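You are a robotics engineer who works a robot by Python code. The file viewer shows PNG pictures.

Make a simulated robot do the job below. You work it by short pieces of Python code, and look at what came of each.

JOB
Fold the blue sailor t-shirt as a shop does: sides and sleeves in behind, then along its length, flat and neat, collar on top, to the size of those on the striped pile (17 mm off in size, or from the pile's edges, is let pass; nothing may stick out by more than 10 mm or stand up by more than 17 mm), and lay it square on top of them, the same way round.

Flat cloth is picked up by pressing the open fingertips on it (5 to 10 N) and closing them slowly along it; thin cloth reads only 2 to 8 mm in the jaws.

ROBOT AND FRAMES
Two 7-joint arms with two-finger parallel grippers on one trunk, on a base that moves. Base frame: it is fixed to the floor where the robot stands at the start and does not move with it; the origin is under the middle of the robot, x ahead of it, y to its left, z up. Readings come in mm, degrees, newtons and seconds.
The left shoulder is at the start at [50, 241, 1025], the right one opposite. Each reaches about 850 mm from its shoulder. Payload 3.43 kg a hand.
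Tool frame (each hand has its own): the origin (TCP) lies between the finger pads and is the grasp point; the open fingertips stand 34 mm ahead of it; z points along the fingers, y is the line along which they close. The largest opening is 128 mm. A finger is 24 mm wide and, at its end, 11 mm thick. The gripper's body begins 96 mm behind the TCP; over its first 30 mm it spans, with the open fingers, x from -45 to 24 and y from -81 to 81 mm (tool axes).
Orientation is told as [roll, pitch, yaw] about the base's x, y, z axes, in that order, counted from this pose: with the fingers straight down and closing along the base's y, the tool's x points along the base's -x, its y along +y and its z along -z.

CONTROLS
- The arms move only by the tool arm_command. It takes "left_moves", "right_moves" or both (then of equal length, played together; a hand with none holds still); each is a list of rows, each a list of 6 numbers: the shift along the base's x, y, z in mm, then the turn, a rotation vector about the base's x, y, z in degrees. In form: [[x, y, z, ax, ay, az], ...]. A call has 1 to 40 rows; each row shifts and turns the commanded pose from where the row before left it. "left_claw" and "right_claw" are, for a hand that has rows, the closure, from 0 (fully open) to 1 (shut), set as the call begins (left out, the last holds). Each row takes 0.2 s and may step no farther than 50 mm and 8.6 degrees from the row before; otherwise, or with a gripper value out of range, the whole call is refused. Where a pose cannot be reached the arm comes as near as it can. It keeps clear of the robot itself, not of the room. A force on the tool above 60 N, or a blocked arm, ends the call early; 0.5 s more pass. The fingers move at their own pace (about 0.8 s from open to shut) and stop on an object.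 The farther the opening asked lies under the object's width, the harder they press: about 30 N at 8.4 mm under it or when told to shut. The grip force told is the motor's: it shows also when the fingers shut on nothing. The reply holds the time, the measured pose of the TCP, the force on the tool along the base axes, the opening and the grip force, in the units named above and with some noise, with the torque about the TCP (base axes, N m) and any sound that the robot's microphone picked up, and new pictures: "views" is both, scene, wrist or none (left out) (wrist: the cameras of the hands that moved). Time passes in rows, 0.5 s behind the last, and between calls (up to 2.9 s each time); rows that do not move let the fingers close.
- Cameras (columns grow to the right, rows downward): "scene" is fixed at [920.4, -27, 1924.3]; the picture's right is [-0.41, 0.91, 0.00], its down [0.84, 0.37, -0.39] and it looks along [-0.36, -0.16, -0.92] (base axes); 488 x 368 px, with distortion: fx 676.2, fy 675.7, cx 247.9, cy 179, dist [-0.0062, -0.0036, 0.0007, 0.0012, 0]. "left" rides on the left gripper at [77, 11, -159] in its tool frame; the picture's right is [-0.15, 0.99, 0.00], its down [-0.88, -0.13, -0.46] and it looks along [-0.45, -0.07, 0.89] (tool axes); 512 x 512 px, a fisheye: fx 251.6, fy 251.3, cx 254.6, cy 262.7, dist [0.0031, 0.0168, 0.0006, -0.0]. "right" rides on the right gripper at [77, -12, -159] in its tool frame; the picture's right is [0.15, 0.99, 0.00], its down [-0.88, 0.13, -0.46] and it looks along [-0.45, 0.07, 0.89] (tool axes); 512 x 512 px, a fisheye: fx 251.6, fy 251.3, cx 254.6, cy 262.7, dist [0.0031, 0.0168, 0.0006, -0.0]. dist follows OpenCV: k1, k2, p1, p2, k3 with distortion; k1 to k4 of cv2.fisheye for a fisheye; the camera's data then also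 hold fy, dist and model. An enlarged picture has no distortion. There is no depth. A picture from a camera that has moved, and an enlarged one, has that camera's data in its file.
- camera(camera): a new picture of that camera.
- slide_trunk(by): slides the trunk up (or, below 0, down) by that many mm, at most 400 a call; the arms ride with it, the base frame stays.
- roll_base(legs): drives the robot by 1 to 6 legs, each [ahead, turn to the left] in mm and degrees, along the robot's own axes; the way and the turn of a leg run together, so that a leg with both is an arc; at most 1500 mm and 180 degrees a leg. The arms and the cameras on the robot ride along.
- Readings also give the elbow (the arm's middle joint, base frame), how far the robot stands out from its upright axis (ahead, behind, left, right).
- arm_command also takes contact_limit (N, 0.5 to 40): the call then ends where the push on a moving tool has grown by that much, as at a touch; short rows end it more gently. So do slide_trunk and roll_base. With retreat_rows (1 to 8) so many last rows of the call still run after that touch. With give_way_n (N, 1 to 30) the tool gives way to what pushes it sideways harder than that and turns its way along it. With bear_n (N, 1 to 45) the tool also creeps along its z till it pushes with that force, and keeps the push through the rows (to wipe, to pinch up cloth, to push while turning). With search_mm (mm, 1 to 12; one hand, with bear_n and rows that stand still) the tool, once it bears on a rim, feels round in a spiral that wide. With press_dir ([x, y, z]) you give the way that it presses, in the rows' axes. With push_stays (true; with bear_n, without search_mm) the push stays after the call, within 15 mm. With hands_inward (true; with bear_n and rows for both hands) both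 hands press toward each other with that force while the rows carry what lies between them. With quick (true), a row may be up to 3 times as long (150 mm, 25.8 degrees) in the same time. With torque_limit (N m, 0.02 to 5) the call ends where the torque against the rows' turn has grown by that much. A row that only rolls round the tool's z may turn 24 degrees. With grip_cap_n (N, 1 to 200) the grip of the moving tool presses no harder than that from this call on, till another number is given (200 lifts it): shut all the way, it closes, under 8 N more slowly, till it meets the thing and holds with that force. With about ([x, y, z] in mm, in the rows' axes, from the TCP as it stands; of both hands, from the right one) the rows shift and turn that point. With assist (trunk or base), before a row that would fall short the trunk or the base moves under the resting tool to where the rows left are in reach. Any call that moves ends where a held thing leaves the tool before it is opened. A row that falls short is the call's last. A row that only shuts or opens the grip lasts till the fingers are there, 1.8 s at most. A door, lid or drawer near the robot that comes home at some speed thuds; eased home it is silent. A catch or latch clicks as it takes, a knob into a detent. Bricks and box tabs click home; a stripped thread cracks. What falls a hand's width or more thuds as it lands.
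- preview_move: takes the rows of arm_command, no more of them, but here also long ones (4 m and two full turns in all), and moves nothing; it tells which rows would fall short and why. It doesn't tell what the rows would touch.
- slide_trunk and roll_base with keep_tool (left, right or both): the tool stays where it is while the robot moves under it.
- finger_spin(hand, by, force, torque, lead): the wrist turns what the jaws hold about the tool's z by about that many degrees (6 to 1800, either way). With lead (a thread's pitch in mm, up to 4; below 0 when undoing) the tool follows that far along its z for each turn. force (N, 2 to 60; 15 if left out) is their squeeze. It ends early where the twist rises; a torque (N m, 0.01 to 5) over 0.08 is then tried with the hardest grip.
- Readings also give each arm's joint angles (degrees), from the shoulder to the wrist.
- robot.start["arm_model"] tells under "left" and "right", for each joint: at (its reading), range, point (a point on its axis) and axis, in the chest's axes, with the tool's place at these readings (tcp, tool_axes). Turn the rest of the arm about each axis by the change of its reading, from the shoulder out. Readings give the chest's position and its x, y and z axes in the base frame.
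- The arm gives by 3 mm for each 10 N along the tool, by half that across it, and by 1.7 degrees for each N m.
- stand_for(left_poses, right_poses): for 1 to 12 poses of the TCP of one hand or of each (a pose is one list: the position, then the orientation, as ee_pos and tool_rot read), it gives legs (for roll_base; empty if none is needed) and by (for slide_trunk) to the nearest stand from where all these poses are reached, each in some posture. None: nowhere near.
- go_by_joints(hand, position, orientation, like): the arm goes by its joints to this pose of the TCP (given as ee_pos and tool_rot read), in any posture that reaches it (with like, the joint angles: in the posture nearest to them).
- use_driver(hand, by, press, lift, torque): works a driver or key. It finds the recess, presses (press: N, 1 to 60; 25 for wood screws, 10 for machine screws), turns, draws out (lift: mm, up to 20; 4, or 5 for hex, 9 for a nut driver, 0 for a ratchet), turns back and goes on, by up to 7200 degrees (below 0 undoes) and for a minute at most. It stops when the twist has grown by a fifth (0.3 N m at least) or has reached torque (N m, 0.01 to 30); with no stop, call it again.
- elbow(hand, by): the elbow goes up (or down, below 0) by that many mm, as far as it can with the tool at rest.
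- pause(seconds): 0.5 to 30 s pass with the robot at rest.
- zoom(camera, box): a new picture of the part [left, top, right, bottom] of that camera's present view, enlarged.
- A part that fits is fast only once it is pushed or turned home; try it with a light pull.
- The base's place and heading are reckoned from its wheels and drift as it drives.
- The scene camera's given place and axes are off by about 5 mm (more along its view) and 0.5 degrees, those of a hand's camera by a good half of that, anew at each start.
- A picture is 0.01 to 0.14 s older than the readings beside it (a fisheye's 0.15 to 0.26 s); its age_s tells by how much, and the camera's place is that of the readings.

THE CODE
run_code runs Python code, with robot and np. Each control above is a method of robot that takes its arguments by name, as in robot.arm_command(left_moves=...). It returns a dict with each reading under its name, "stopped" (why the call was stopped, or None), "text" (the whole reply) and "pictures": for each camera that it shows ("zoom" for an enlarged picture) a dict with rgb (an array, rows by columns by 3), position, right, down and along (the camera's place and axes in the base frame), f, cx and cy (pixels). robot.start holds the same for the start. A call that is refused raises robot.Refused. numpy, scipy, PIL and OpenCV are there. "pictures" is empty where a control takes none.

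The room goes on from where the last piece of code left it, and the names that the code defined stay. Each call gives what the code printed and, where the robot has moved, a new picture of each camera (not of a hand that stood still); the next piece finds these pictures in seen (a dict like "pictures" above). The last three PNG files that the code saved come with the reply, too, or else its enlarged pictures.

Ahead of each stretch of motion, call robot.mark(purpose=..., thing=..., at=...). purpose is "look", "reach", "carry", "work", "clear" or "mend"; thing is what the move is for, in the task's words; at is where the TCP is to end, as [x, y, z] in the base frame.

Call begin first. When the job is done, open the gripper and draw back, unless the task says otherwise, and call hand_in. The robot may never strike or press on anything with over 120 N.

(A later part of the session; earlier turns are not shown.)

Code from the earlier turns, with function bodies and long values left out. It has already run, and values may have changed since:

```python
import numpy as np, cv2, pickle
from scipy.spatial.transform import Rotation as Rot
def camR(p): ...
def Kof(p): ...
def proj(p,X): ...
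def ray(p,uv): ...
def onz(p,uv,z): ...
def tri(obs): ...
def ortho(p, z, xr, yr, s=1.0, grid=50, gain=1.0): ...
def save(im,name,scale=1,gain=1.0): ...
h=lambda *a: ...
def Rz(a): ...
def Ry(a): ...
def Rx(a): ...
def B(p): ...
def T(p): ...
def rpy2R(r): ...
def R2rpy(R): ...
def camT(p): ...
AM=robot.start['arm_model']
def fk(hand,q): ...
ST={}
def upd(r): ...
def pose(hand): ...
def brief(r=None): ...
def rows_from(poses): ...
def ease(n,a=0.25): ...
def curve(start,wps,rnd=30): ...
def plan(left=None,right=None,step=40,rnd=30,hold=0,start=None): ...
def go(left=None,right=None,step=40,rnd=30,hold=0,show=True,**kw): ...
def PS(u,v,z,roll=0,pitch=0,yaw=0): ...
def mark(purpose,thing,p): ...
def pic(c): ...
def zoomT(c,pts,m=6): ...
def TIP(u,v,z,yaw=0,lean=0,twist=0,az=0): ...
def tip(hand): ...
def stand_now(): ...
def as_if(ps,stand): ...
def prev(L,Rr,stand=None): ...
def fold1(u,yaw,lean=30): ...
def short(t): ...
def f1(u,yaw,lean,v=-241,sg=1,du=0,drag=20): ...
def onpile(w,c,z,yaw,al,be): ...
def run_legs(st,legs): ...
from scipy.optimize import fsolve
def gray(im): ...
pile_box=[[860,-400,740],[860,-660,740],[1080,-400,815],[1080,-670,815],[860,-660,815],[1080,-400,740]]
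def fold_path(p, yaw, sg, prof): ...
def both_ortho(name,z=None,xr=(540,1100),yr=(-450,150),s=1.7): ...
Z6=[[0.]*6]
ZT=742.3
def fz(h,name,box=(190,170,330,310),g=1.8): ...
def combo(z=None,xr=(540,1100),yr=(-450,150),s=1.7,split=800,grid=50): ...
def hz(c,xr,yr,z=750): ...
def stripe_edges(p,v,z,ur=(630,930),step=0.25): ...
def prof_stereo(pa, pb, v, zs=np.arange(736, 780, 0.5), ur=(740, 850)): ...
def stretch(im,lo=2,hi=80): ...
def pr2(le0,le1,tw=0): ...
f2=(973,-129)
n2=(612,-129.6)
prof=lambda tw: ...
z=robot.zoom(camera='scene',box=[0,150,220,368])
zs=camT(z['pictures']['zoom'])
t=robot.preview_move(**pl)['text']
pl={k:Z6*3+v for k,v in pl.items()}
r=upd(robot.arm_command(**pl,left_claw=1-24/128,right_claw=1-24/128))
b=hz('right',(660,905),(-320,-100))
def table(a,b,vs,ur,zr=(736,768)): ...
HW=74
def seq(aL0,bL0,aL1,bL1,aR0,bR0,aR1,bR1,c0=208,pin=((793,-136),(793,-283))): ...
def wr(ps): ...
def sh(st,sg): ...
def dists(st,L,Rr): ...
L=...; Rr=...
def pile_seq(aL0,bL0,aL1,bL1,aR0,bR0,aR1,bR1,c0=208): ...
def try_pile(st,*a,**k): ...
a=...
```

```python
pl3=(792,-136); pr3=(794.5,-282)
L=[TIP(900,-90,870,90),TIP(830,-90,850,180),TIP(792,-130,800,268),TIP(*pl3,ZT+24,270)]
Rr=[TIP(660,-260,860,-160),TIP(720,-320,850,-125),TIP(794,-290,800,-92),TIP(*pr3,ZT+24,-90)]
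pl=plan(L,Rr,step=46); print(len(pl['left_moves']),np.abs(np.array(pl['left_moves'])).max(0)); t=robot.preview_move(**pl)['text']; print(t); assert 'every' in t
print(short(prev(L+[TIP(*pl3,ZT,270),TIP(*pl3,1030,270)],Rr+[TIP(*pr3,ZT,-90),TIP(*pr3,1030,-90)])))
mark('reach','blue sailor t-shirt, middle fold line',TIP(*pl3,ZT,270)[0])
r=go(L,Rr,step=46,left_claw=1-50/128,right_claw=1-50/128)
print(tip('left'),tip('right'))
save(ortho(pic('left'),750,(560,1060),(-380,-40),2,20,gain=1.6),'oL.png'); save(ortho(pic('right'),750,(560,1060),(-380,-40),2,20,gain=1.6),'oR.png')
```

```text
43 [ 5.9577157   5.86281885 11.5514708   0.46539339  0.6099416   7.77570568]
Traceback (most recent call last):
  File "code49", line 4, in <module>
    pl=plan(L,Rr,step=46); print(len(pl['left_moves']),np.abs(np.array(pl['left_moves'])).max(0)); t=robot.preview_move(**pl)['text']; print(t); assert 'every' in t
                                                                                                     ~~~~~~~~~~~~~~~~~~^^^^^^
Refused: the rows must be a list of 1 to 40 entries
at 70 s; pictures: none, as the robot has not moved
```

```python
lib6=r'''
def plan(left=None,right=None,step=40,rnd=30,hold=0,start=None):
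    fs={}
    for h,w in(('left',left),('right',right)):
        if w is not None: fs[h]=curve(start[h] if start and h in start else pose(h),w,rnd)
    L=max(v[1] for v in fs.values()); n=max(1,int(np.ceil(L/step)))
    while True:
        e=ease(n,min(0.25,3.5/n)) if n>2 else np.linspace(0,1,n+1)
        if np.diff(e).max()*L<=step: break
        n+=1
    return {h+'_moves':rows_from([f(x) for x in e])+[[0.]*6]*hold for h,(f,_) in fs.items()}
'''
open('lib6.py','w').write(lib6); exec(lib6)
pl=plan(L,Rr,step=48); print(len(pl['left_moves']),np.abs(np.array(pl['left_moves'])).max(0)); t=robot.preview_move(**pl)['text']; print(t); assert 'every' in t
t=prev(L+[TIP(*pl3,ZT,270),TIP(*pl3,1030,270)],Rr+[TIP(*pr3,ZT,-90),TIP(*pr3,1030,-90)]); print(t); assert 'every' in t
mark('reach','blue sailor t-shirt, middle fold line',TIP(*pl3,ZT,270)[0])
r=go(L,Rr,step=48,left_claw=1-50/128,right_claw=1-50/128)
print(tip('left'),tip('right'))
save(ortho(pic('left'),750,(560,1060),(-380,-40),2,20,gain=1.6),'oL.png'); save(ortho(pic('right'),750,(560,1060),(-380,-40),2,20,gain=1.6),'oR.png')
```

```text
36 [ 6.27129997  6.17140823 18.50834974  0.48988937  0.64204587  8.18497982]
every row is in reach
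every row is in reach
l uvz [ 791.3 -135.3  800. ] rpy [ -0.4  -0.1 -90.1] F [-1.2  1.5  0.7] w 49.8 gf 0.0 elb [ 726.  157. 1007.] q [  70.   29.  -76.  100. -106.   96.  171.]
r uvz [ 794.6 -282.5  800.1] rpy [ -0.1  -0.2 -90.3] F [-2.5 -3.2  0.1] w 50.2 gf 0.2 elb [ 610. -517. 1067.] q [ 84.  16. -94.  84. -95.  85. -34.]
base [ 336.4 -138.4] -13.1 chest z 1099.8 out [550.0, 280.0, 440.0, 370.0] t 77.2
[ 791.10122402 -135.31888834  766.00088034] [ 794.5406892  -282.60988363  766.10025892]
at 77 s; pictures: scene, right, left, oL.png, oR.png
```

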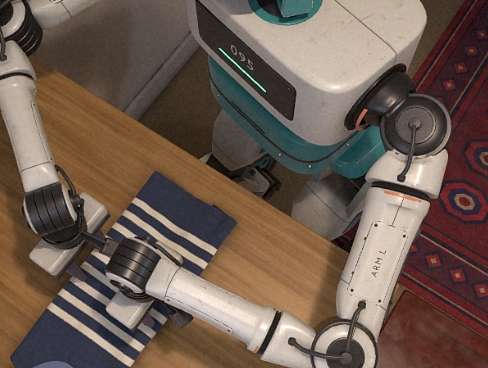

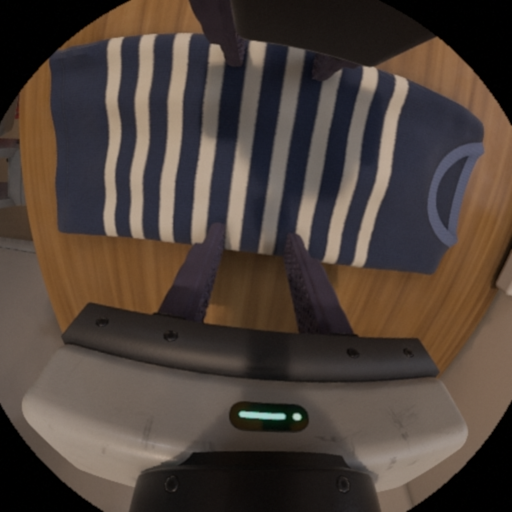

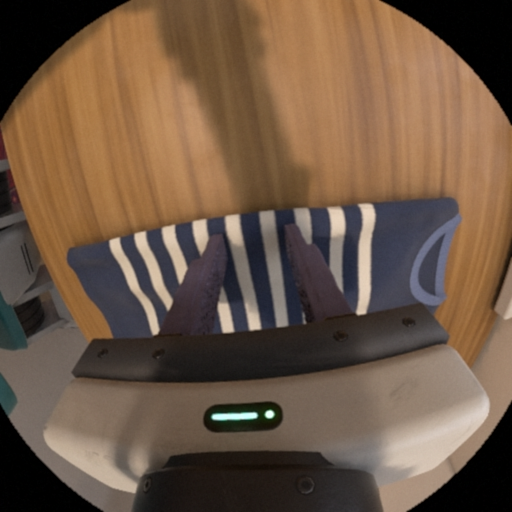

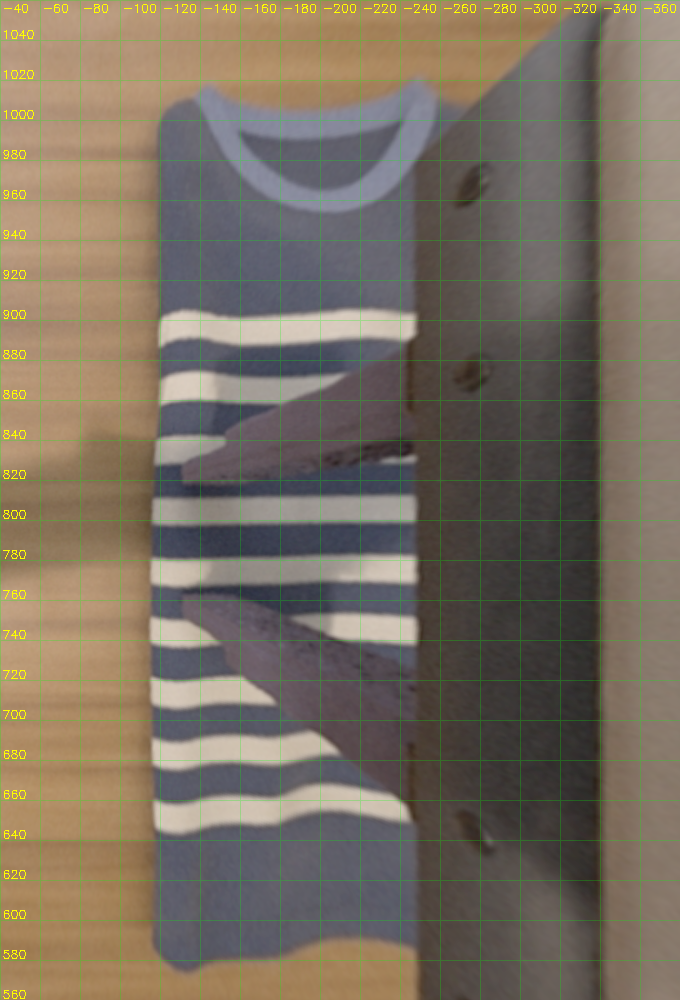

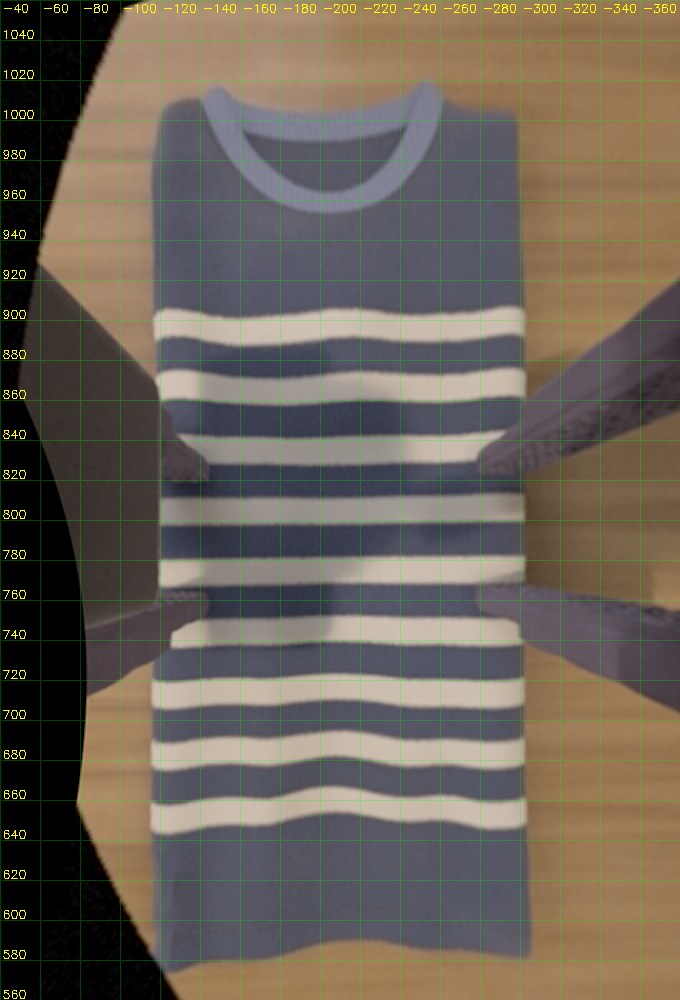

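```python
pl3=(792.5,-135); pr3=(794,-283)
mark('reach','blue sailor t-shirt, middle fold line',TIP(*pl3,ZT,270)[0])
r=go([TIP(*pl3,ZT+9,270)],[TIP(*pr3,ZT+9,-90)],step=10,show=False)
r=upd(robot.arm_command(left_moves=Z6*7,right_moves=Z6*7,bear_n=8)); brief(r); print(tip('left'),tip('right'))
save(ortho(pic('right'),748,(560,1060),(-380,-40),2,20,gain=1.6),'oR.png')
fz('left','zl.png',(170,170,340,320),2.0); fz('right','zr.png',(170,170,340,320),2.0)
```

```text
l uvz [ 792.6 -135.5  778.3] rpy [  0.1   0.1 -90.1] F [-3.   1.6  8.4] w 49.8 gf 0.4 elb [723. 156. 998.] q [  68.   29.  -78.   99. -109.   94.  170.]
r uvz [ 794.2 -282.8  778.6] rpy [  0.1  -0.1 -89.8] F [ 0.6 -0.9  7.4] w 50.2 gf 0.0 elb [ 609. -515. 1056.] q [ 82.  16. -95.  83. -97.  82. -35.]
base [ 336.4 -138.4] -13.1 chest z 1099.8 out [550.0, 280.0, 440.0, 370.0] t 79.7
[ 792.66623046 -135.48696532  744.30010357] [ 794.300541   -282.81644108  744.60010357]
at 80 s; pictures: scene, right, left, oR.png, zl.png, zr.png
```

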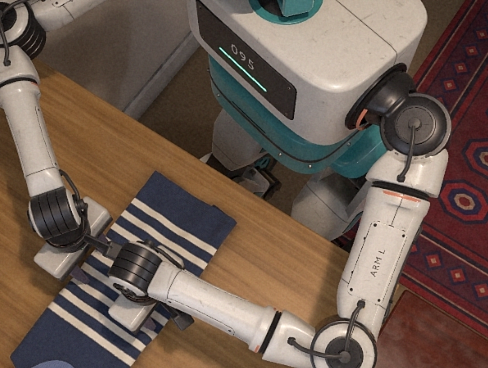

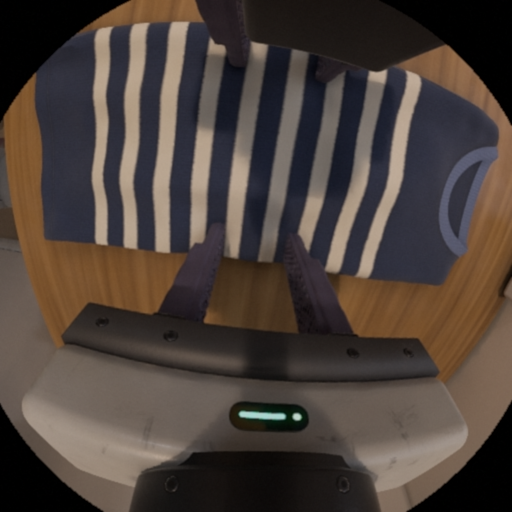

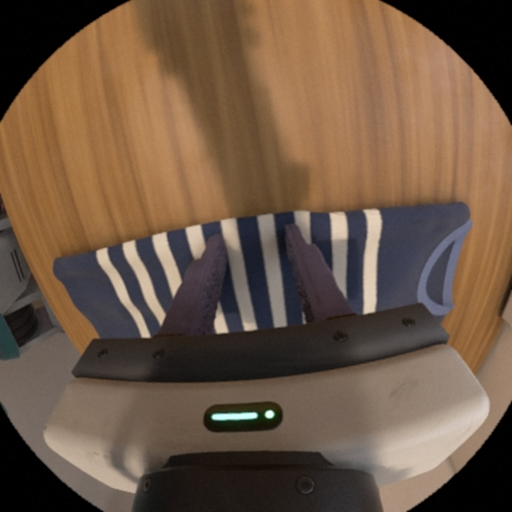

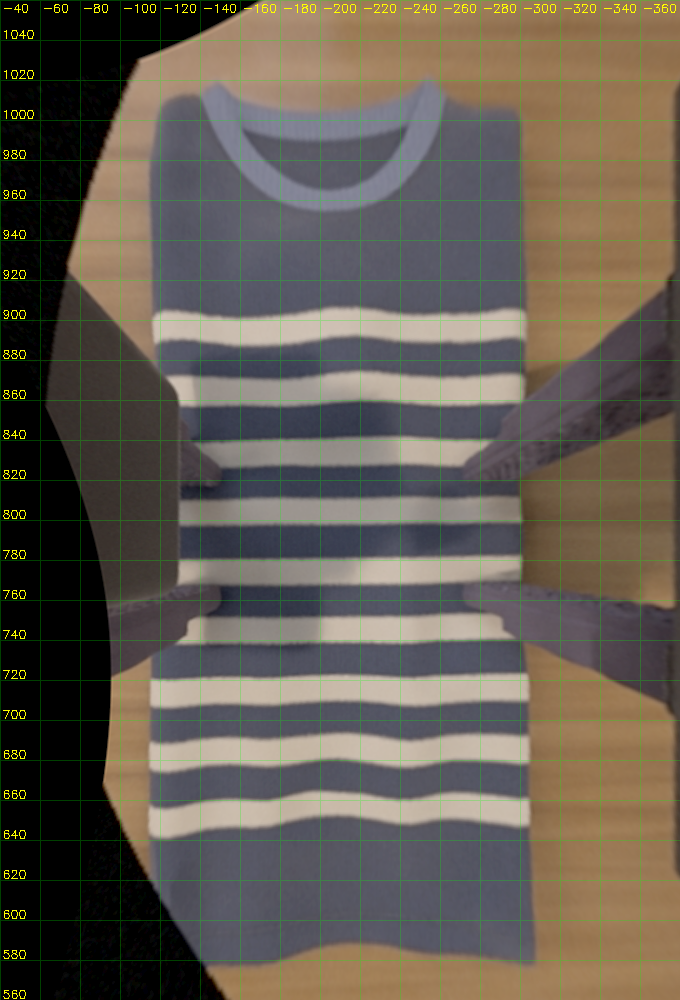

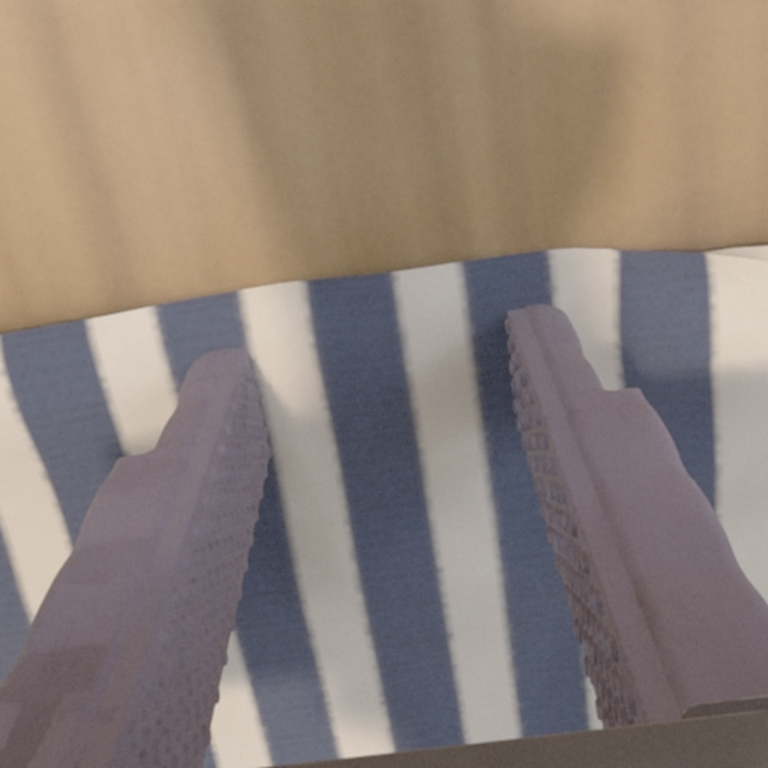

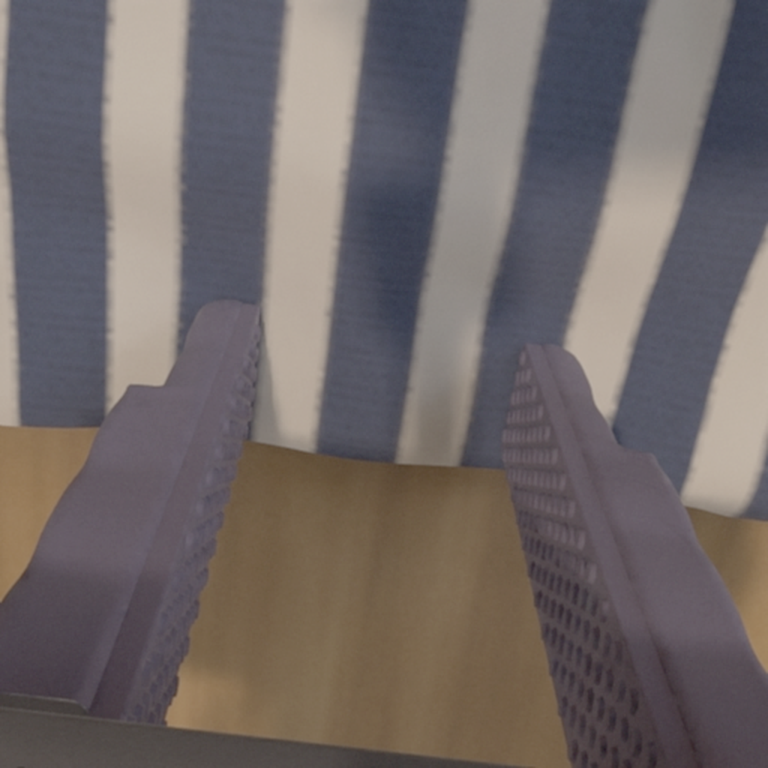

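```python
mark('work','blue sailor t-shirt, pinch the middle fold line',TIP(*pl3,ZT,270)[0])
r=upd(robot.arm_command(left_moves=Z6*9,right_moves=Z6*9,bear_n=8,left_claw=1,right_claw=1,grip_cap_n=7.5)); brief(r); print(tip('left'),tip('right'))
save(ortho(pic('right'),748,(560,1060),(-380,-40),2,20,gain=1.6),'oR.png')
fz('left','zl.png',(190,170,320,300),2.0); fz('right','zr.png',(170,120,340,290),2.0)
```

```text
l uvz [ 792.8 -135.8  778.4] rpy [  0.5  -0.1 -89.8] F [-0.7  0.4  8.7] w 9.5 gf 7.4 elb [723. 157. 997.] q [  68.   29.  -77.   99. -109.   94.  170.]
r uvz [ 794.1 -282.3  778.7] rpy [  0.1   0.4 -90. ] F [ 0.5 -0.9  6.9] w 7.0 gf 9.9 elb [ 609. -516. 1056.] q [ 82.  16. -94.  83. -97.  82. -35.]
base [ 336.4 -138.4] -13.1 chest z 1099.8 out [550.0, 280.0, 440.0, 370.0] t 85.3
[ 793.05378301 -135.88284548  744.4013464 ] [ 794.11585874 -282.04458326  744.70088034]
at 85 s; pictures: scene, right, left, oR.png, zl.png, zr.png
```

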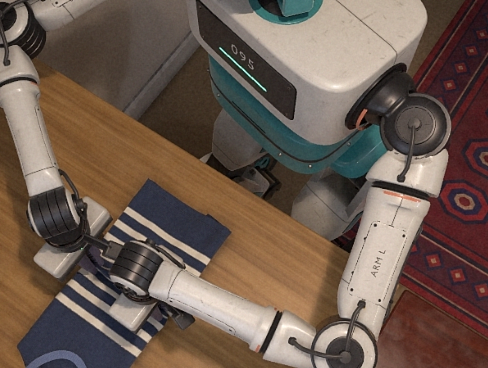

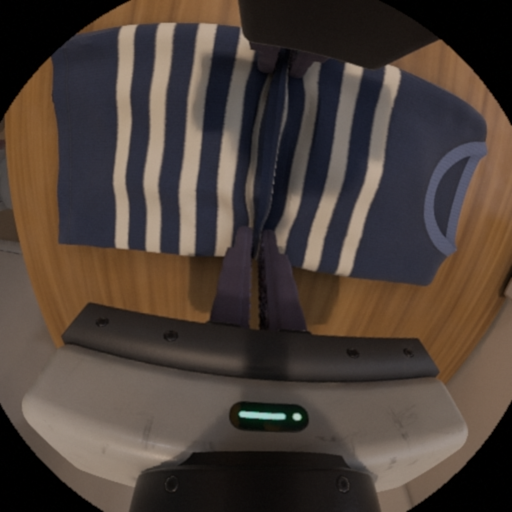

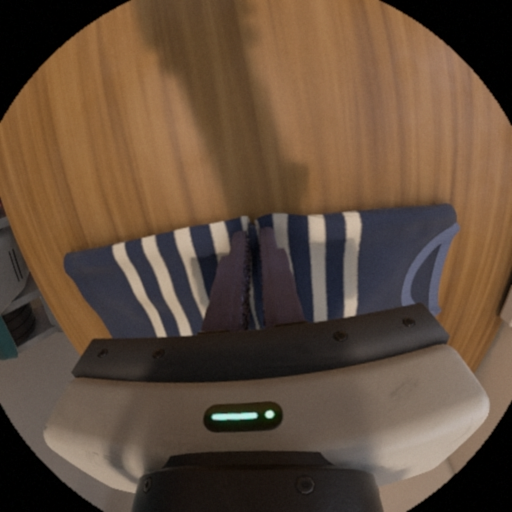

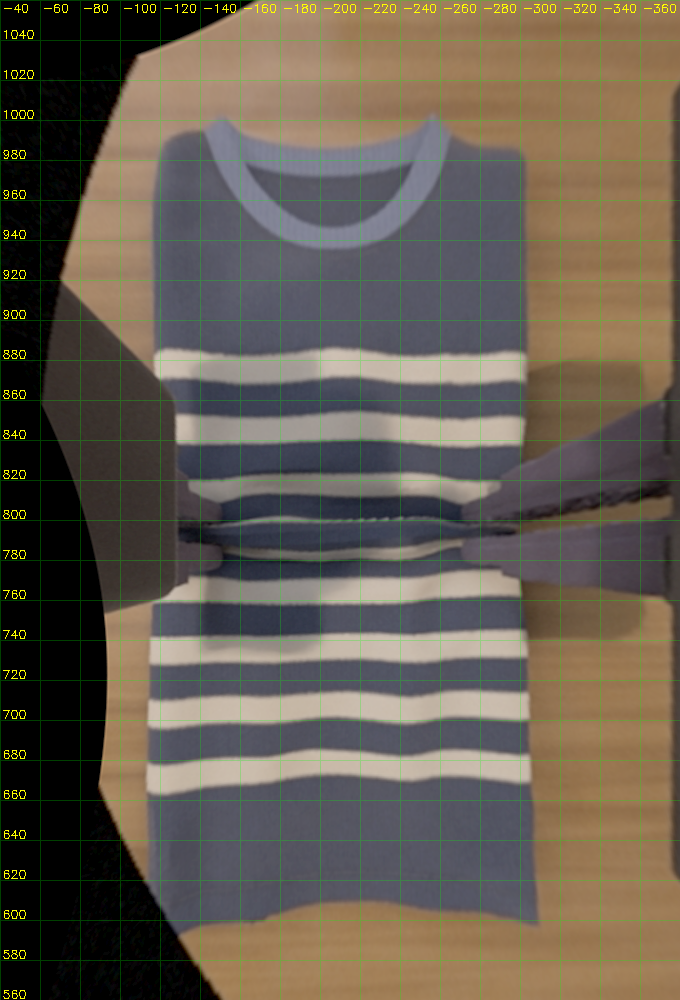

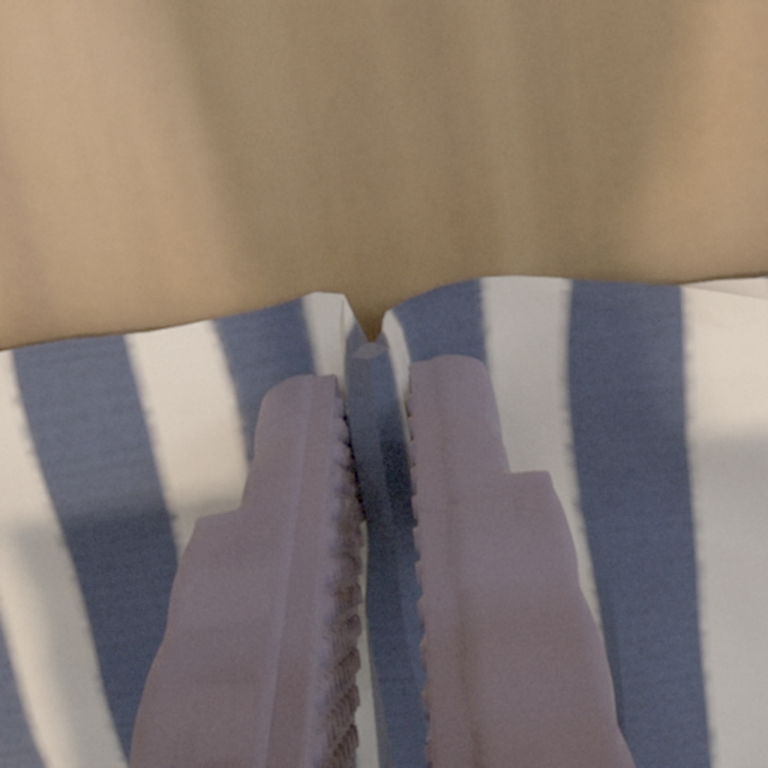

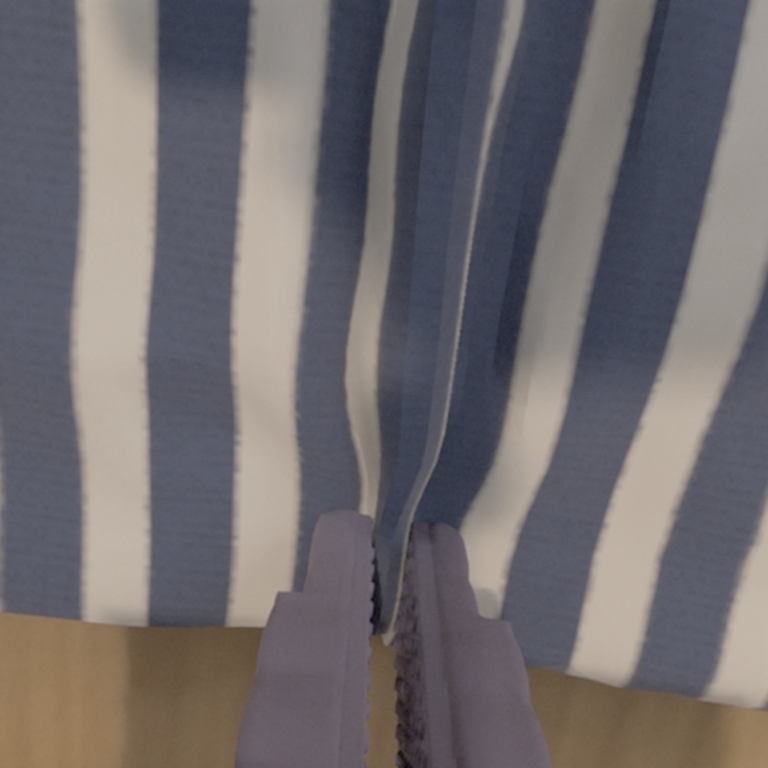

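```python
r=upd(robot.arm_command(left_moves=Z6*2,right_moves=Z6*2,left_claw=1,right_claw=1,grip_cap_n=25)); brief(r)
L=[TIP(793,-136,985,270)]; Rr=[TIP(794,-282,985,-90)]
t=robot.preview_move(**plan(L,Rr,step=20))['text']; print(t); assert 'every' in t
mark('work','blue sailor t-shirt, fold along its length',L[-1][0])
r=go(L,Rr,step=20,hold=2)
print(tip('left'),tip('right'))
zl=fz('left','zl.png',(170,110,340,290),2.2); zr=fz('right','zr.png',(170,20,380,290),2.2)
z=robot.zoom(camera='scene',box=[0,170,200,368]); zs=camT(z['pictures']['zoom']); save(zs['rgb'],'z3.png',2,gain=1.6)
```

```text
l uvz [ 792.8 -135.7  778.5] rpy [  0.3  -0.2 -89.9] F [-1.5 -0.2  7.9] w 7.2 gf 24.1 elb [723. 157. 998.] q [  68.   29.  -77.   99. -109.   94.  170.]
r uvz [ 794.  -282.3  778.6] rpy [  0.2   0.4 -89.9] F [ 0.3 -1.   8.5] w 5.8 gf 24.1 elb [ 608. -517. 1055.] q [ 82.  16. -94.  83. -97.  82. -35.]
base [ 336.4 -138.4] -13.1 chest z 1099.8 out [550.0, 280.0, 440.0, 370.0] t 86.2
left hand would fall short: row 11 (row 11: joint 6, 7 at its end (1 is at the shoulder); short by 20.0 mm and 0.0 degrees; another posture of the arm reaches the last pose; with assist the robot looks for a place from which the rows are in reach)
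Traceback (most recent call last):
  File "code53", line 3, in <module>
    t=robot.preview_move(**plan(L,Rr,step=20))['text']; print(t); assert 'every' in t
                                                                         ^^^^^^^^^^^^
AssertionError
at 86 s; pictures: scene
```

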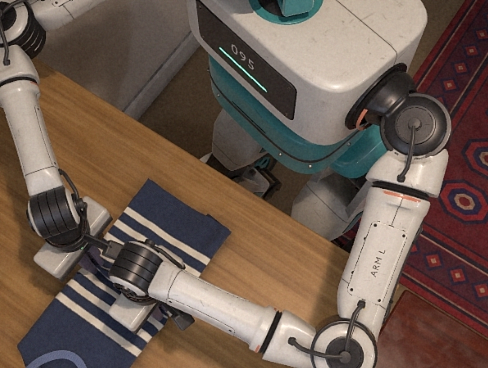

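```python
HW=73.2
def pair(cu,cv,z,az,aL=0,bL=0,aR=0,bR=0):
    d=(Rz(az)@np.array([0,HW,0]))[:2]
    return TIP(cu+d[0],cv+d[1],z,180,-aL,-bL,az+90),TIP(cu-d[0],cv-d[1],z,-180,-aR,-bR,az+90)
def dense_prev(L,Rr,stand=None,step=25,rnd=30):
    if stand: L=[as_if(w,stand) for w in L]; Rr=[as_if(w,stand) for w in Rr]
    pl=plan(L,Rr,step=step,rnd=rnd)
    return len(pl['left_moves']),short(robot.preview_move(**pl)['text'])
s_=stand_now()
for dz in (50,):
  for W in ([(793,-209,900,0),(795,-209,960,-4),(800,-209,1030,-20)],[(793,-209,900,0),(795,-209,960,-4),(810,-209,1030,-25),(830,-209,1030,-60),(840,-209,1030,-88)]):
    P=[pair(*w) for w in W]; print(dense_prev([p[0] for p in P],[p[1] for p in P],(s_[0],s_[1],s_[2],s_[3]+dz),step=28))
```

```text
(12, 'every row is in reach')
(26, 'every row is in reach')
at 86 s; pictures: scene
```

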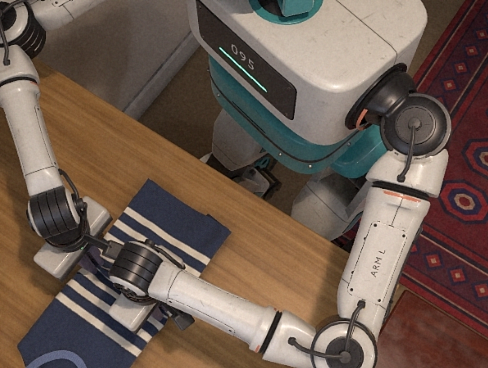

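```python
from scipy.ndimage import gaussian_filter1d
def pair_plan(W,step=22,rnd=25,stand=None,hold=0):
    """W: rows of (cu,cv,z,az,aL,bL,aR,bR); first row = where the hands are"""
    W=np.array([list(w)+[0]*(8-len(w)) for w in W],float)
    d=[max(np.linalg.norm(b[:3]-a[:3]),np.abs(b[3:]-a[3:]).max()*step/6.0,1e-3) for a,b in zip(W[:-1],W[1:])]
    c=np.concatenate([[0],np.cumsum(d)]); Lc=c[-1]; s=np.linspace(0,Lc,600)
    D=np.stack([np.interp(s,c,W[:,k]) for k in range(8)],1)
    E=np.concatenate([2*D[0]-D[:0:-1],D,2*D[-1]-D[-2::-1]]); D=gaussian_filter1d(E,min(rnd/2/(Lc/599),120),axis=0)[599:1199]
    n=max(1,int(np.ceil(Lc/step)))
    while True:
        e=ease(n,min(0.25,3.5/n)) if n>2 else np.linspace(0,1,n+1)
        if np.diff(e).max()*Lc<=step: break
        n+=1
    Q=[[np.interp(x*Lc,s,D[:,k]) for k in range(8)] for x in e[1:]]
    P=[pair(*q) for q in Q]
    if stand: P=[(as_if(a,stand),as_if(b,stand)) for a,b in P]
    return {'left_moves':rows_from([pose('left')]+[p[0] for p in P])+Z6*hold,'right_moves':rows_from([pose('right')]+[p[1] for p in P])+Z6*hold}
mark('work','blue sailor t-shirt, fold along its length',TIP(793,-136,1030,270)[0])
r=upd(robot.slide_trunk(by=42)); brief(r); print(tip('left'),tip('right'))
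W=[(793.5,-209,tip('left')[2],0),(793.5,-209,900,0),(795,-209,960,-4),(810,-209,1030,-25),(830,-209,1030,-60),(835,-209,1030,-88)]
pl=pair_plan(W,step=22,hold=2); print(len(pl['left_moves'])); t=robot.preview_move(**pl)['text']; print(t); assert 'every' in t
r=upd(robot.arm_command(**pl)); brief(r); print(tip('left'),tip('right'))
zl=fz('left','zl.png',(170,110,340,290),2.2); zr=fz('right','zr.png',(170,20,380,290),2.2)
```

```text
l uvz [ 792.8 -135.2  815.9] rpy [  0.1   0.2 -89.9] F [-1.2  1.8  0.3] w 7.2 gf 24.4 elb [ 723.  156. 1038.] q [  68.   29.  -78.   99. -109.   94.  170.]
r uvz [ 793.7 -282.6  815.5] rpy [ -0.1   0.2 -89.9] F [ 0.8 -1.3 -3. ] w 5.8 gf 23.8 elb [ 609. -516. 1095.] q [ 82.  16. -95.  83. -97.  82. -35.]
base [ 336.4 -138.4] -13.1 chest z 1140.2 out [550.0, 280.0, 440.0, 370.0] t 87.5
[ 792.81136289 -135.09749876  781.90025892] [ 793.65450436 -282.52767197  781.50025892]
27
every row is in reach
l uvz [ 908.2 -206.2 1063.9] rpy [   0.    -0.2 -178.2] F [-0.8  1.5  0.1] w 6.5 gf 26.3 elb [ 731.   25. 1226.] q [106.   5. -87.  47. -81. 104.  58.]
r uvz [ 762.5 -211.8 1064.4] rpy [ 1.000e-01 -2.000e-01 -1.779e+02] F [-0.3 -1.1 -2.2] w 5.2 gf 22.3 elb [ 608. -464. 1257.] q [112.   7. -89.  80. -69.  97.  60.]
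base [ 336.4 -138.4] -13.1 chest z 1141.6 out [670.0, 280.0, 310.0, 310.0] t 93.1
[ 908.06143518 -206.23202582 1029.90020714] [ 762.34552299 -211.82756038 1030.40025892]
at 94 s; pictures: scene, right, left, zl.png, zr.png
```

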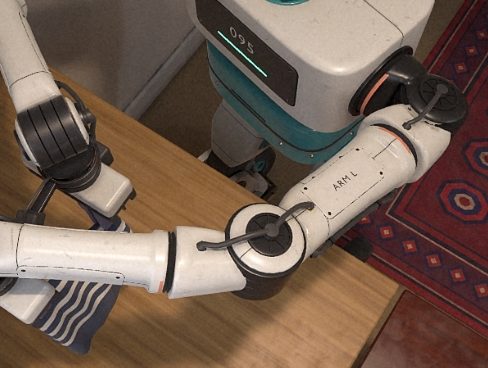

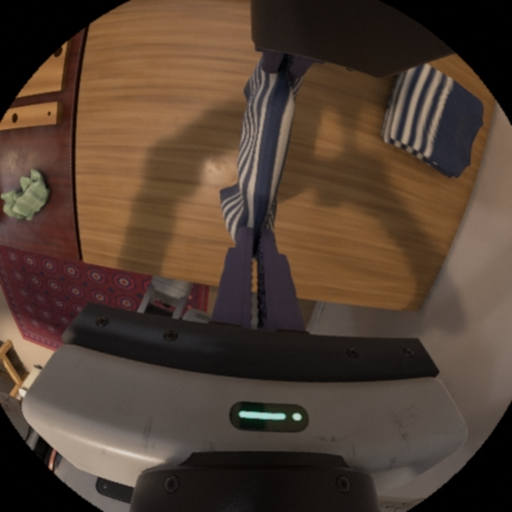

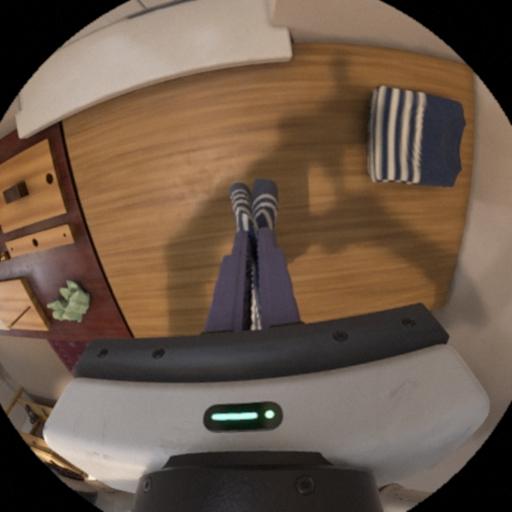

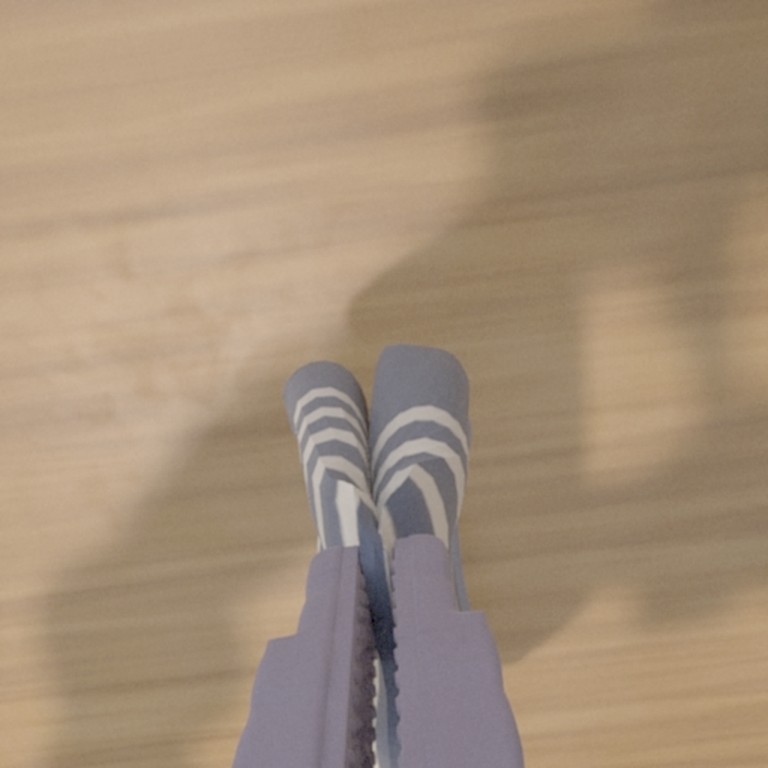

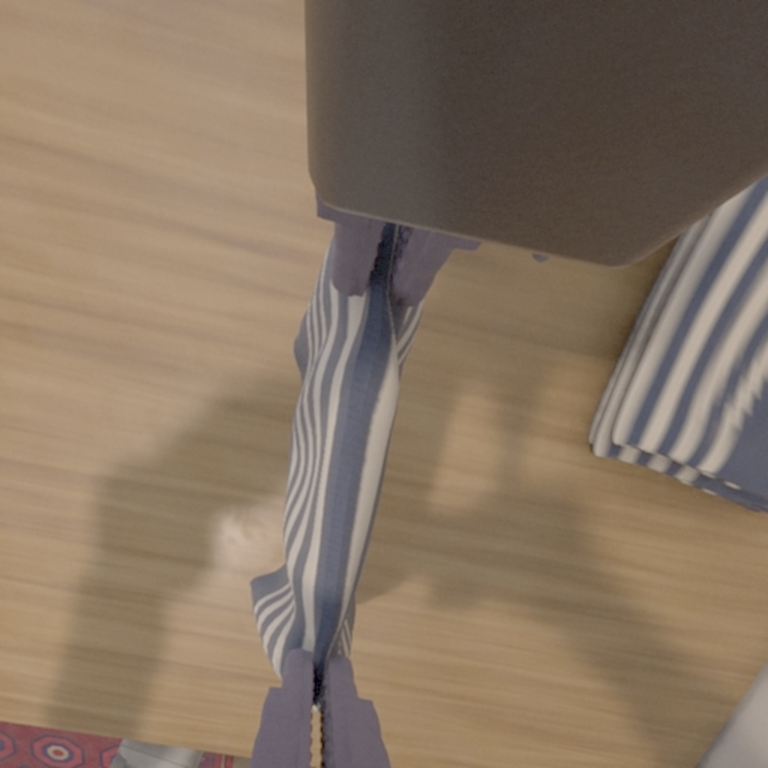

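```python
z=robot.zoom(camera='scene',box=[0,190,178,368]); zs=camT(z['pictures']['zoom']); save(zs['rgb'],'z3.png',2,gain=1.7)
ZP6=zoomT('left',pile_box); ZP7=zoomT('right',[[870,-410,740],[870,-660,800],[1090,-430,810],[1090,-660,810]])
save(ortho(ZP6,798,(850,1140),(-700,-370),3,20,gain=1.6),'o1.png'); save(ortho(ZP7,798,(850,1140),(-700,-370),3,20,gain=1.6),'o2.png')
print(ZP6['position'],ZP7['position'])
```

```text
[ 986.56966078 -215.08269208 1222.9       ] [ 839.46311425 -198.12203262 1222.5       ]
at 94 s; pictures: z3.png, o1.png, o2.png
```

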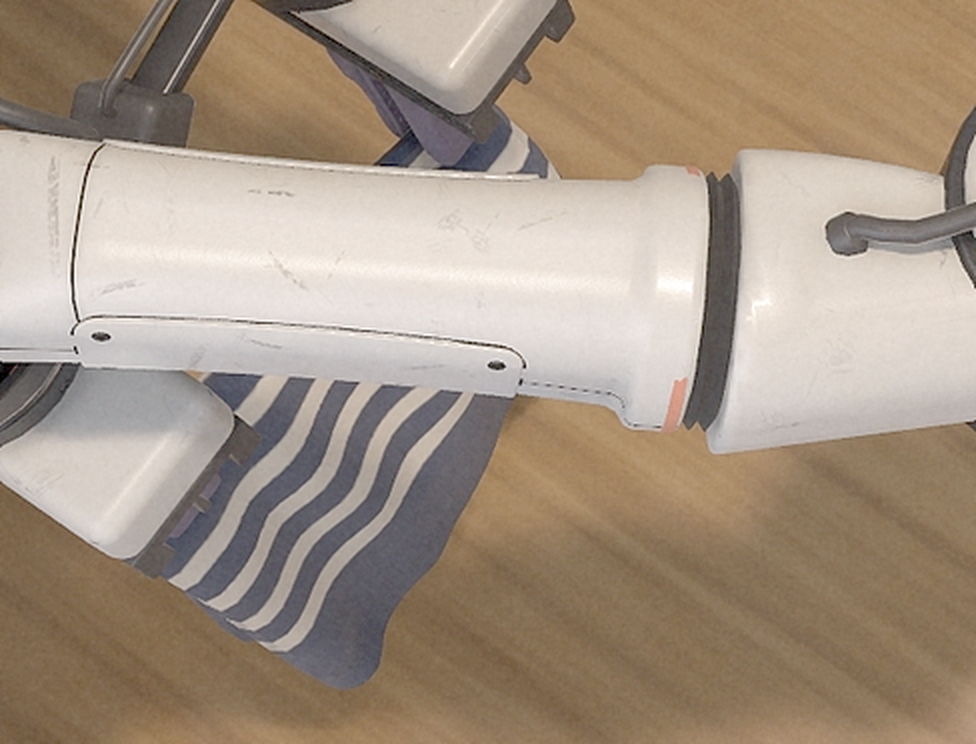

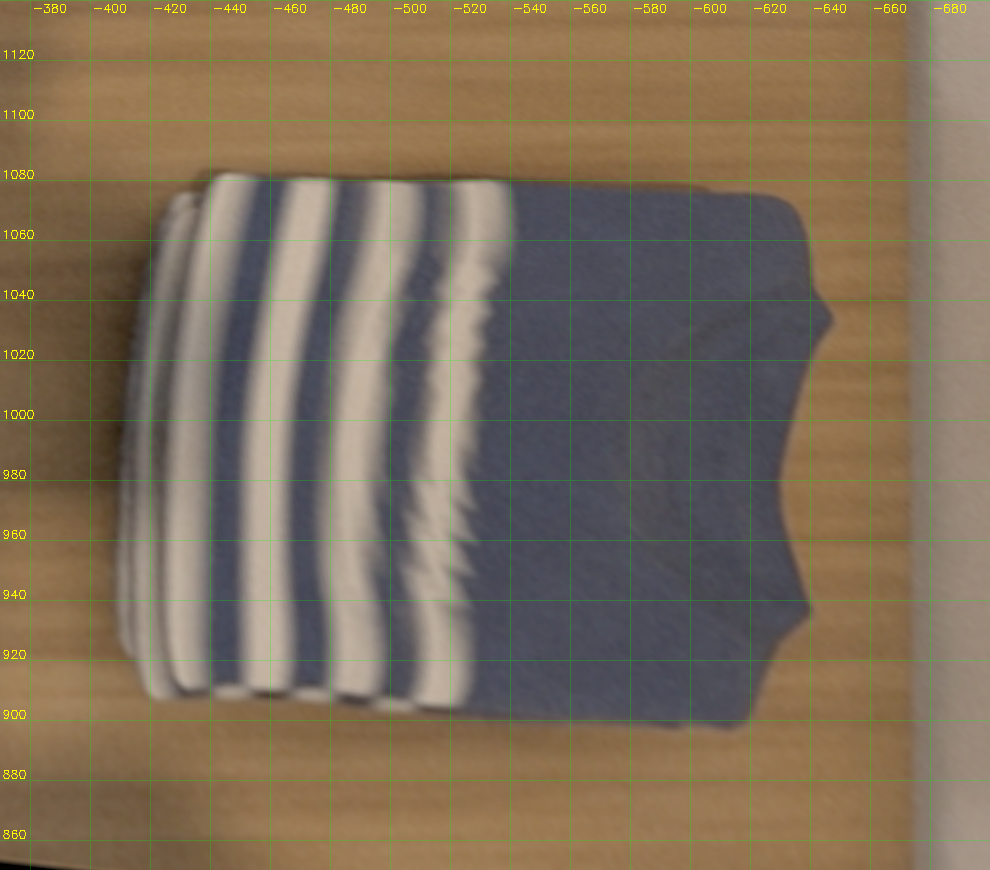

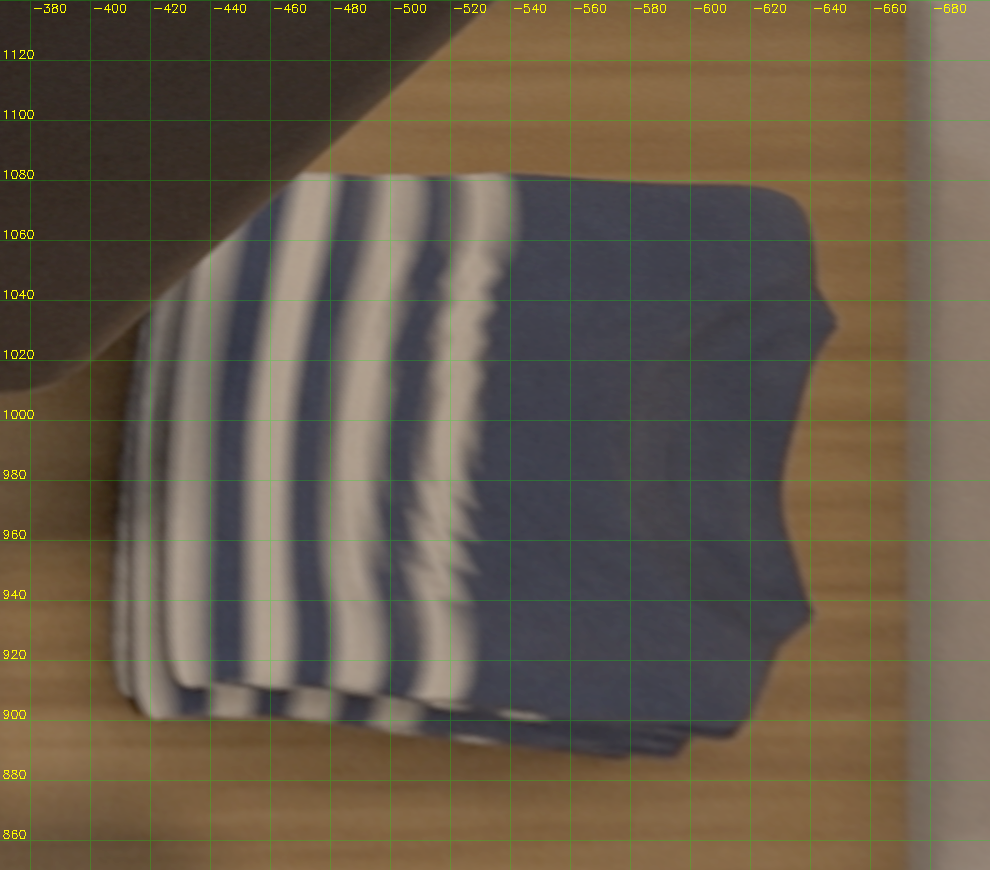

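```python
print('hem corner',tri([(zs,np.array([352,688])/2),(zl,np.array([312,363])/1.5)]))
for z_ in (820,835,850): print(z_,'shoulder',onz(zl,np.array([410,345])/1.5,z_).round(),'hem',onz(zl,np.array([320,362])/1.5,z_).round(), onz(zs,np.array([352,688])/2,z_).round())
s0=stand_now(); G=np.array([368,-350,-17.])
mk=lambda x:[[-70,42],[x[0],0],[0,x[1]],[x[2],10]]
sol=fsolve(lambda x: run_legs(s0,mk(x))[-1]-G,[-200,-56,280]); legs=[[float(round(a,1)),float(round(b,1))] for a,b in mk(sol)]; print(legs)
tr=run_legs(s0,legs)
relp=lambda p:(Rz(-s0[2])@(p-np.array([s0[0],s0[1],0])))
for nm,p in (('L',relp(tip('left'))),('R',relp(tip('right'))),('Relb',relp(T(ST['right_elbow']))),('rearR',np.array([-280,-215,0])),('shR',np.array([50,-310,0])),('kneeL',np.array([200,200,0]))):
    q=np.array([np.array([u,v,0])+Rz(h)@p for u,v,h in tr]); print(nm,q[:,0].min().round(),q[:,0].max().round(),q[:,1].min().round(),q[:,1].max().round(),'end',q[-1].round(), 'leg',np.hypot(q[:,0]-554,q[:,1]-150).min().round())
```

```text
hem corner (array([ 924.61255147, -178.64356621,  813.424784  ]), [0.3, 0.3])
820 shoulder [ 928. -221.  820.] hem [ 926. -183.  820.] [ 924. -177.  820.]
835 shoulder [ 931. -221.  835.] hem [ 928. -184.  835.] [ 924. -173.  835.]
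850 shoulder [ 933. -221.  850.] hem [ 930. -185.  850.] [ 924. -169.  850.]
[[-70.0, 42.0], [-193.6, 0.0], [0.0, -55.9], [290.3, 10.0]]
L 569.0 934.0 -458.0 184.0 end [ 934. -457. 1030.] leg 59.0
R 465.0 788.0 -452.0 83.0 end [ 788. -452. 1030.] leg 98.0
Relb 284.0 689.0 -694.0 -208.0 end [ 617. -694. 1257.] leg 383.0
rearR -248.0 127.0 -565.0 -284.0 end [  37. -474.    0.] leg 692.0
shR 3.0 462.0 -661.0 -395.0 end [ 325. -661.    0.] leg 553.0
kneeL 178.0 618.0 -217.0 124.0 end [ 618. -217.    0.] leg 93.0
at 94 s; pictures: none, as the robot has not moved
```

```python
def ik_track(hand,q,poses,stand,null=0):
    """min-norm tracking; poses in the table frame; returns joints, elbows (table frame), errors"""
    q=np.array(q,float); rg=np.array(AM[hand]['range']); Q=Rz(stand[2]); o=np.array([stand[0],stand[1],stand[3]]); out=[]
    for p,R in poses:
        pc=Q.T@(p-o); Rc=Q.T@R
        for it in range(60):
            t,Rt,pts,ax=fk(hand,q); e=np.r_[pc-t,Rot.from_matrix(Rc@Rt.T).as_rotvec()*200]
            if np.linalg.norm(e)<0.2: break
            J=np.array([np.r_[np.cross(ax[i],t-pts[i]),ax[i]*200] for i in range(7)]).T
            e*=min(1,15/np.linalg.norm(e)); free=np.ones(7)
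            for _ in range(3):
                Jf=J*free; dq=np.degrees(Jf.T@np.linalg.solve(Jf@Jf.T+100*np.eye(6),e))
                bad=((q+dq<rg[:,0])|(q+dq>rg[:,1]))&(free>0)
                if not bad.any(): break
                free[bad]=0
            q=np.clip(q+dq,rg[:,0],rg[:,1])
        t,Rt,pts,ax=fk(hand,q); out.append((q.copy(),Q@pts[3]+o,np.linalg.norm(pc-t)))
    return out
def swivel(hand,q,dz):
    q=np.array(q,float); rg=np.array(AM[hand]['range']); t0,R0_,p0,_=fk(hand,q); z0=p0[3][2]
    for it in range(400):
        t,Rt,pts,ax=fk(hand,q); J=np.array([np.r_[np.cross(ax[i],t-pts[i]),ax[i]*200] for i in range(7)]).T
        n=np.linalg.svd(J)[2][-1]; g=sum(n[i]*np.cross(ax[i],pts[3]-pts[i])[2] for i in range(3))
        if abs(pts[3][2]-z0)>=abs(dz): break
        e=np.r_[t0-t,Rot.from_matrix(R0_@Rt.T).as_rotvec()*200]
        qn=q+np.degrees(np.linalg.pinv(J)@e)+n*np.sign(g*dz)*0.5
        if (qn<rg[:,0]).any() or (qn>rg[:,1]).any(): break
        q=qn
    return q
PC=np.array([996,-432.]); paz=-3.5
def pile_row(c,z,aL,bL,aR,bR,w=0):
    p=PC+(Rz(paz)@np.array([w,-c,0]))[:2]; return (p[0],p[1],z,paz-90,aL,bL,aR,bR)
def dense(W,k=6):
    W=np.array([list(w)+[0]*(8-len(w)) for w in W],float); return [pair(*(a+(b-a)*f)) for a,b in zip(W[:-1],W[1:]) for f in np.arange(1,k+1)/k]
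for st in [(368,-335,-18,1141),(345,-335,-18,1141)]:
  for dz in (0,70,110):
    q=swivel('right',ST['right_joint angles'],dz)
    o=np.array([st[0],st[1],0])+Rz(st[2])@relp((tip('left')+tip('right'))/2)
    W=[(o[0],o[1],1030,-88+st[2]-s0[2]),pile_row(210,1020,55,22,28,17),pile_row(160,975,50,20,25,16),pile_row(90,905,42,17,18,15),pile_row(18,828,33,13,12,14)]
    res=ik_track('right',q,[p[1] for p in dense(W)],st)
    print(st,dz,q.round()); print('  elbows',[r_[1].round().astype(int).tolist() for r_ in res[2::3]],'err',max(r_[2] for r_ in res).round(1),'q2',[int(r_[0][1]) for r_ in res[2::3]])
```

```text
(368, -335, -18, 1141) 0 [112.   7. -89.  80. -69.  97.  60.]
  elbows [[604, -690, 1265], [603, -697, 1260], [612, -685, 1250], [621, -672, 1238], [632, -657, 1219], [640, -641, 1198], [647, -619, 1174], [651, -594, 1147]] err 0.1 q2 [8, 9, 6, 3, 0, -2, -7, -11]
(368, -335, -18, 1141) 70 [ 128.    4. -111.   80.  -49.   83.   51.]
  elbows [[576, -656, 1329], [584, -655, 1319], [595, -644, 1308], [605, -632, 1297], [617, -619, 1277], [629, -605, 1256], [639, -587, 1228], [646, -566, 1197]] err 0.1 q2 [3, 2, 0, -3, -5, -9, -13, -17]
(368, -335, -18, 1141) 110 [ 139.   -2. -127.   80.  -32.   74.   41.]
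  elbows [[555, -609, 1364], [571, -604, 1349], [581, -593, 1338], [590, -582, 1326], [603, -572, 1308], [615, -561, 1286], [627, -546, 1258], [638, -537, 1221]] err 0.1 q2 [-4, -6, -9, -11, -14, -17, -20, -22]
(345, -335, -18, 1141) 0 [112.   7. -89.  80. -69.  97.  60.]
  elbows [[585, -683, 1262], [590, -680, 1254], [598, -668, 1243], [606, -654, 1231], [615, -639, 1212], [622, -622, 1191], [627, -599, 1166], [629, -571, 1139]] err 0.2 q2 [6, 5, 2, 0, -3, -6, -10, -16]
(345, -335, -18, 1141) 70 [ 128.    4. -111.   80.  -49.   83.   51.]
  elbows [[559, -650, 1324], [574, -643, 1305], [584, -632, 1294], [592, -619, 1281], [603, -607, 1261], [613, -592, 1239], [621, -573, 1211], [625, -550, 1178]] err 0.2 q2 [1, 0, -3, -5, -8, -11, -15, -20]
(345, -335, -18, 1141) 110 [ 139.   -2. -127.   80.  -32.   74.   41.]
  elbows [[540, -606, 1357], [563, -599, 1331], [572, -588, 1320], [581, -578, 1307], [592, -567, 1288], [602, -556, 1265], [611, -540, 1235], [622, -539, 1189]] err 0.2 q2 [-5, -8, -10, -13, -15, -18, -22, -22]
at 94 s; pictures: none, as the robot has not moved
```

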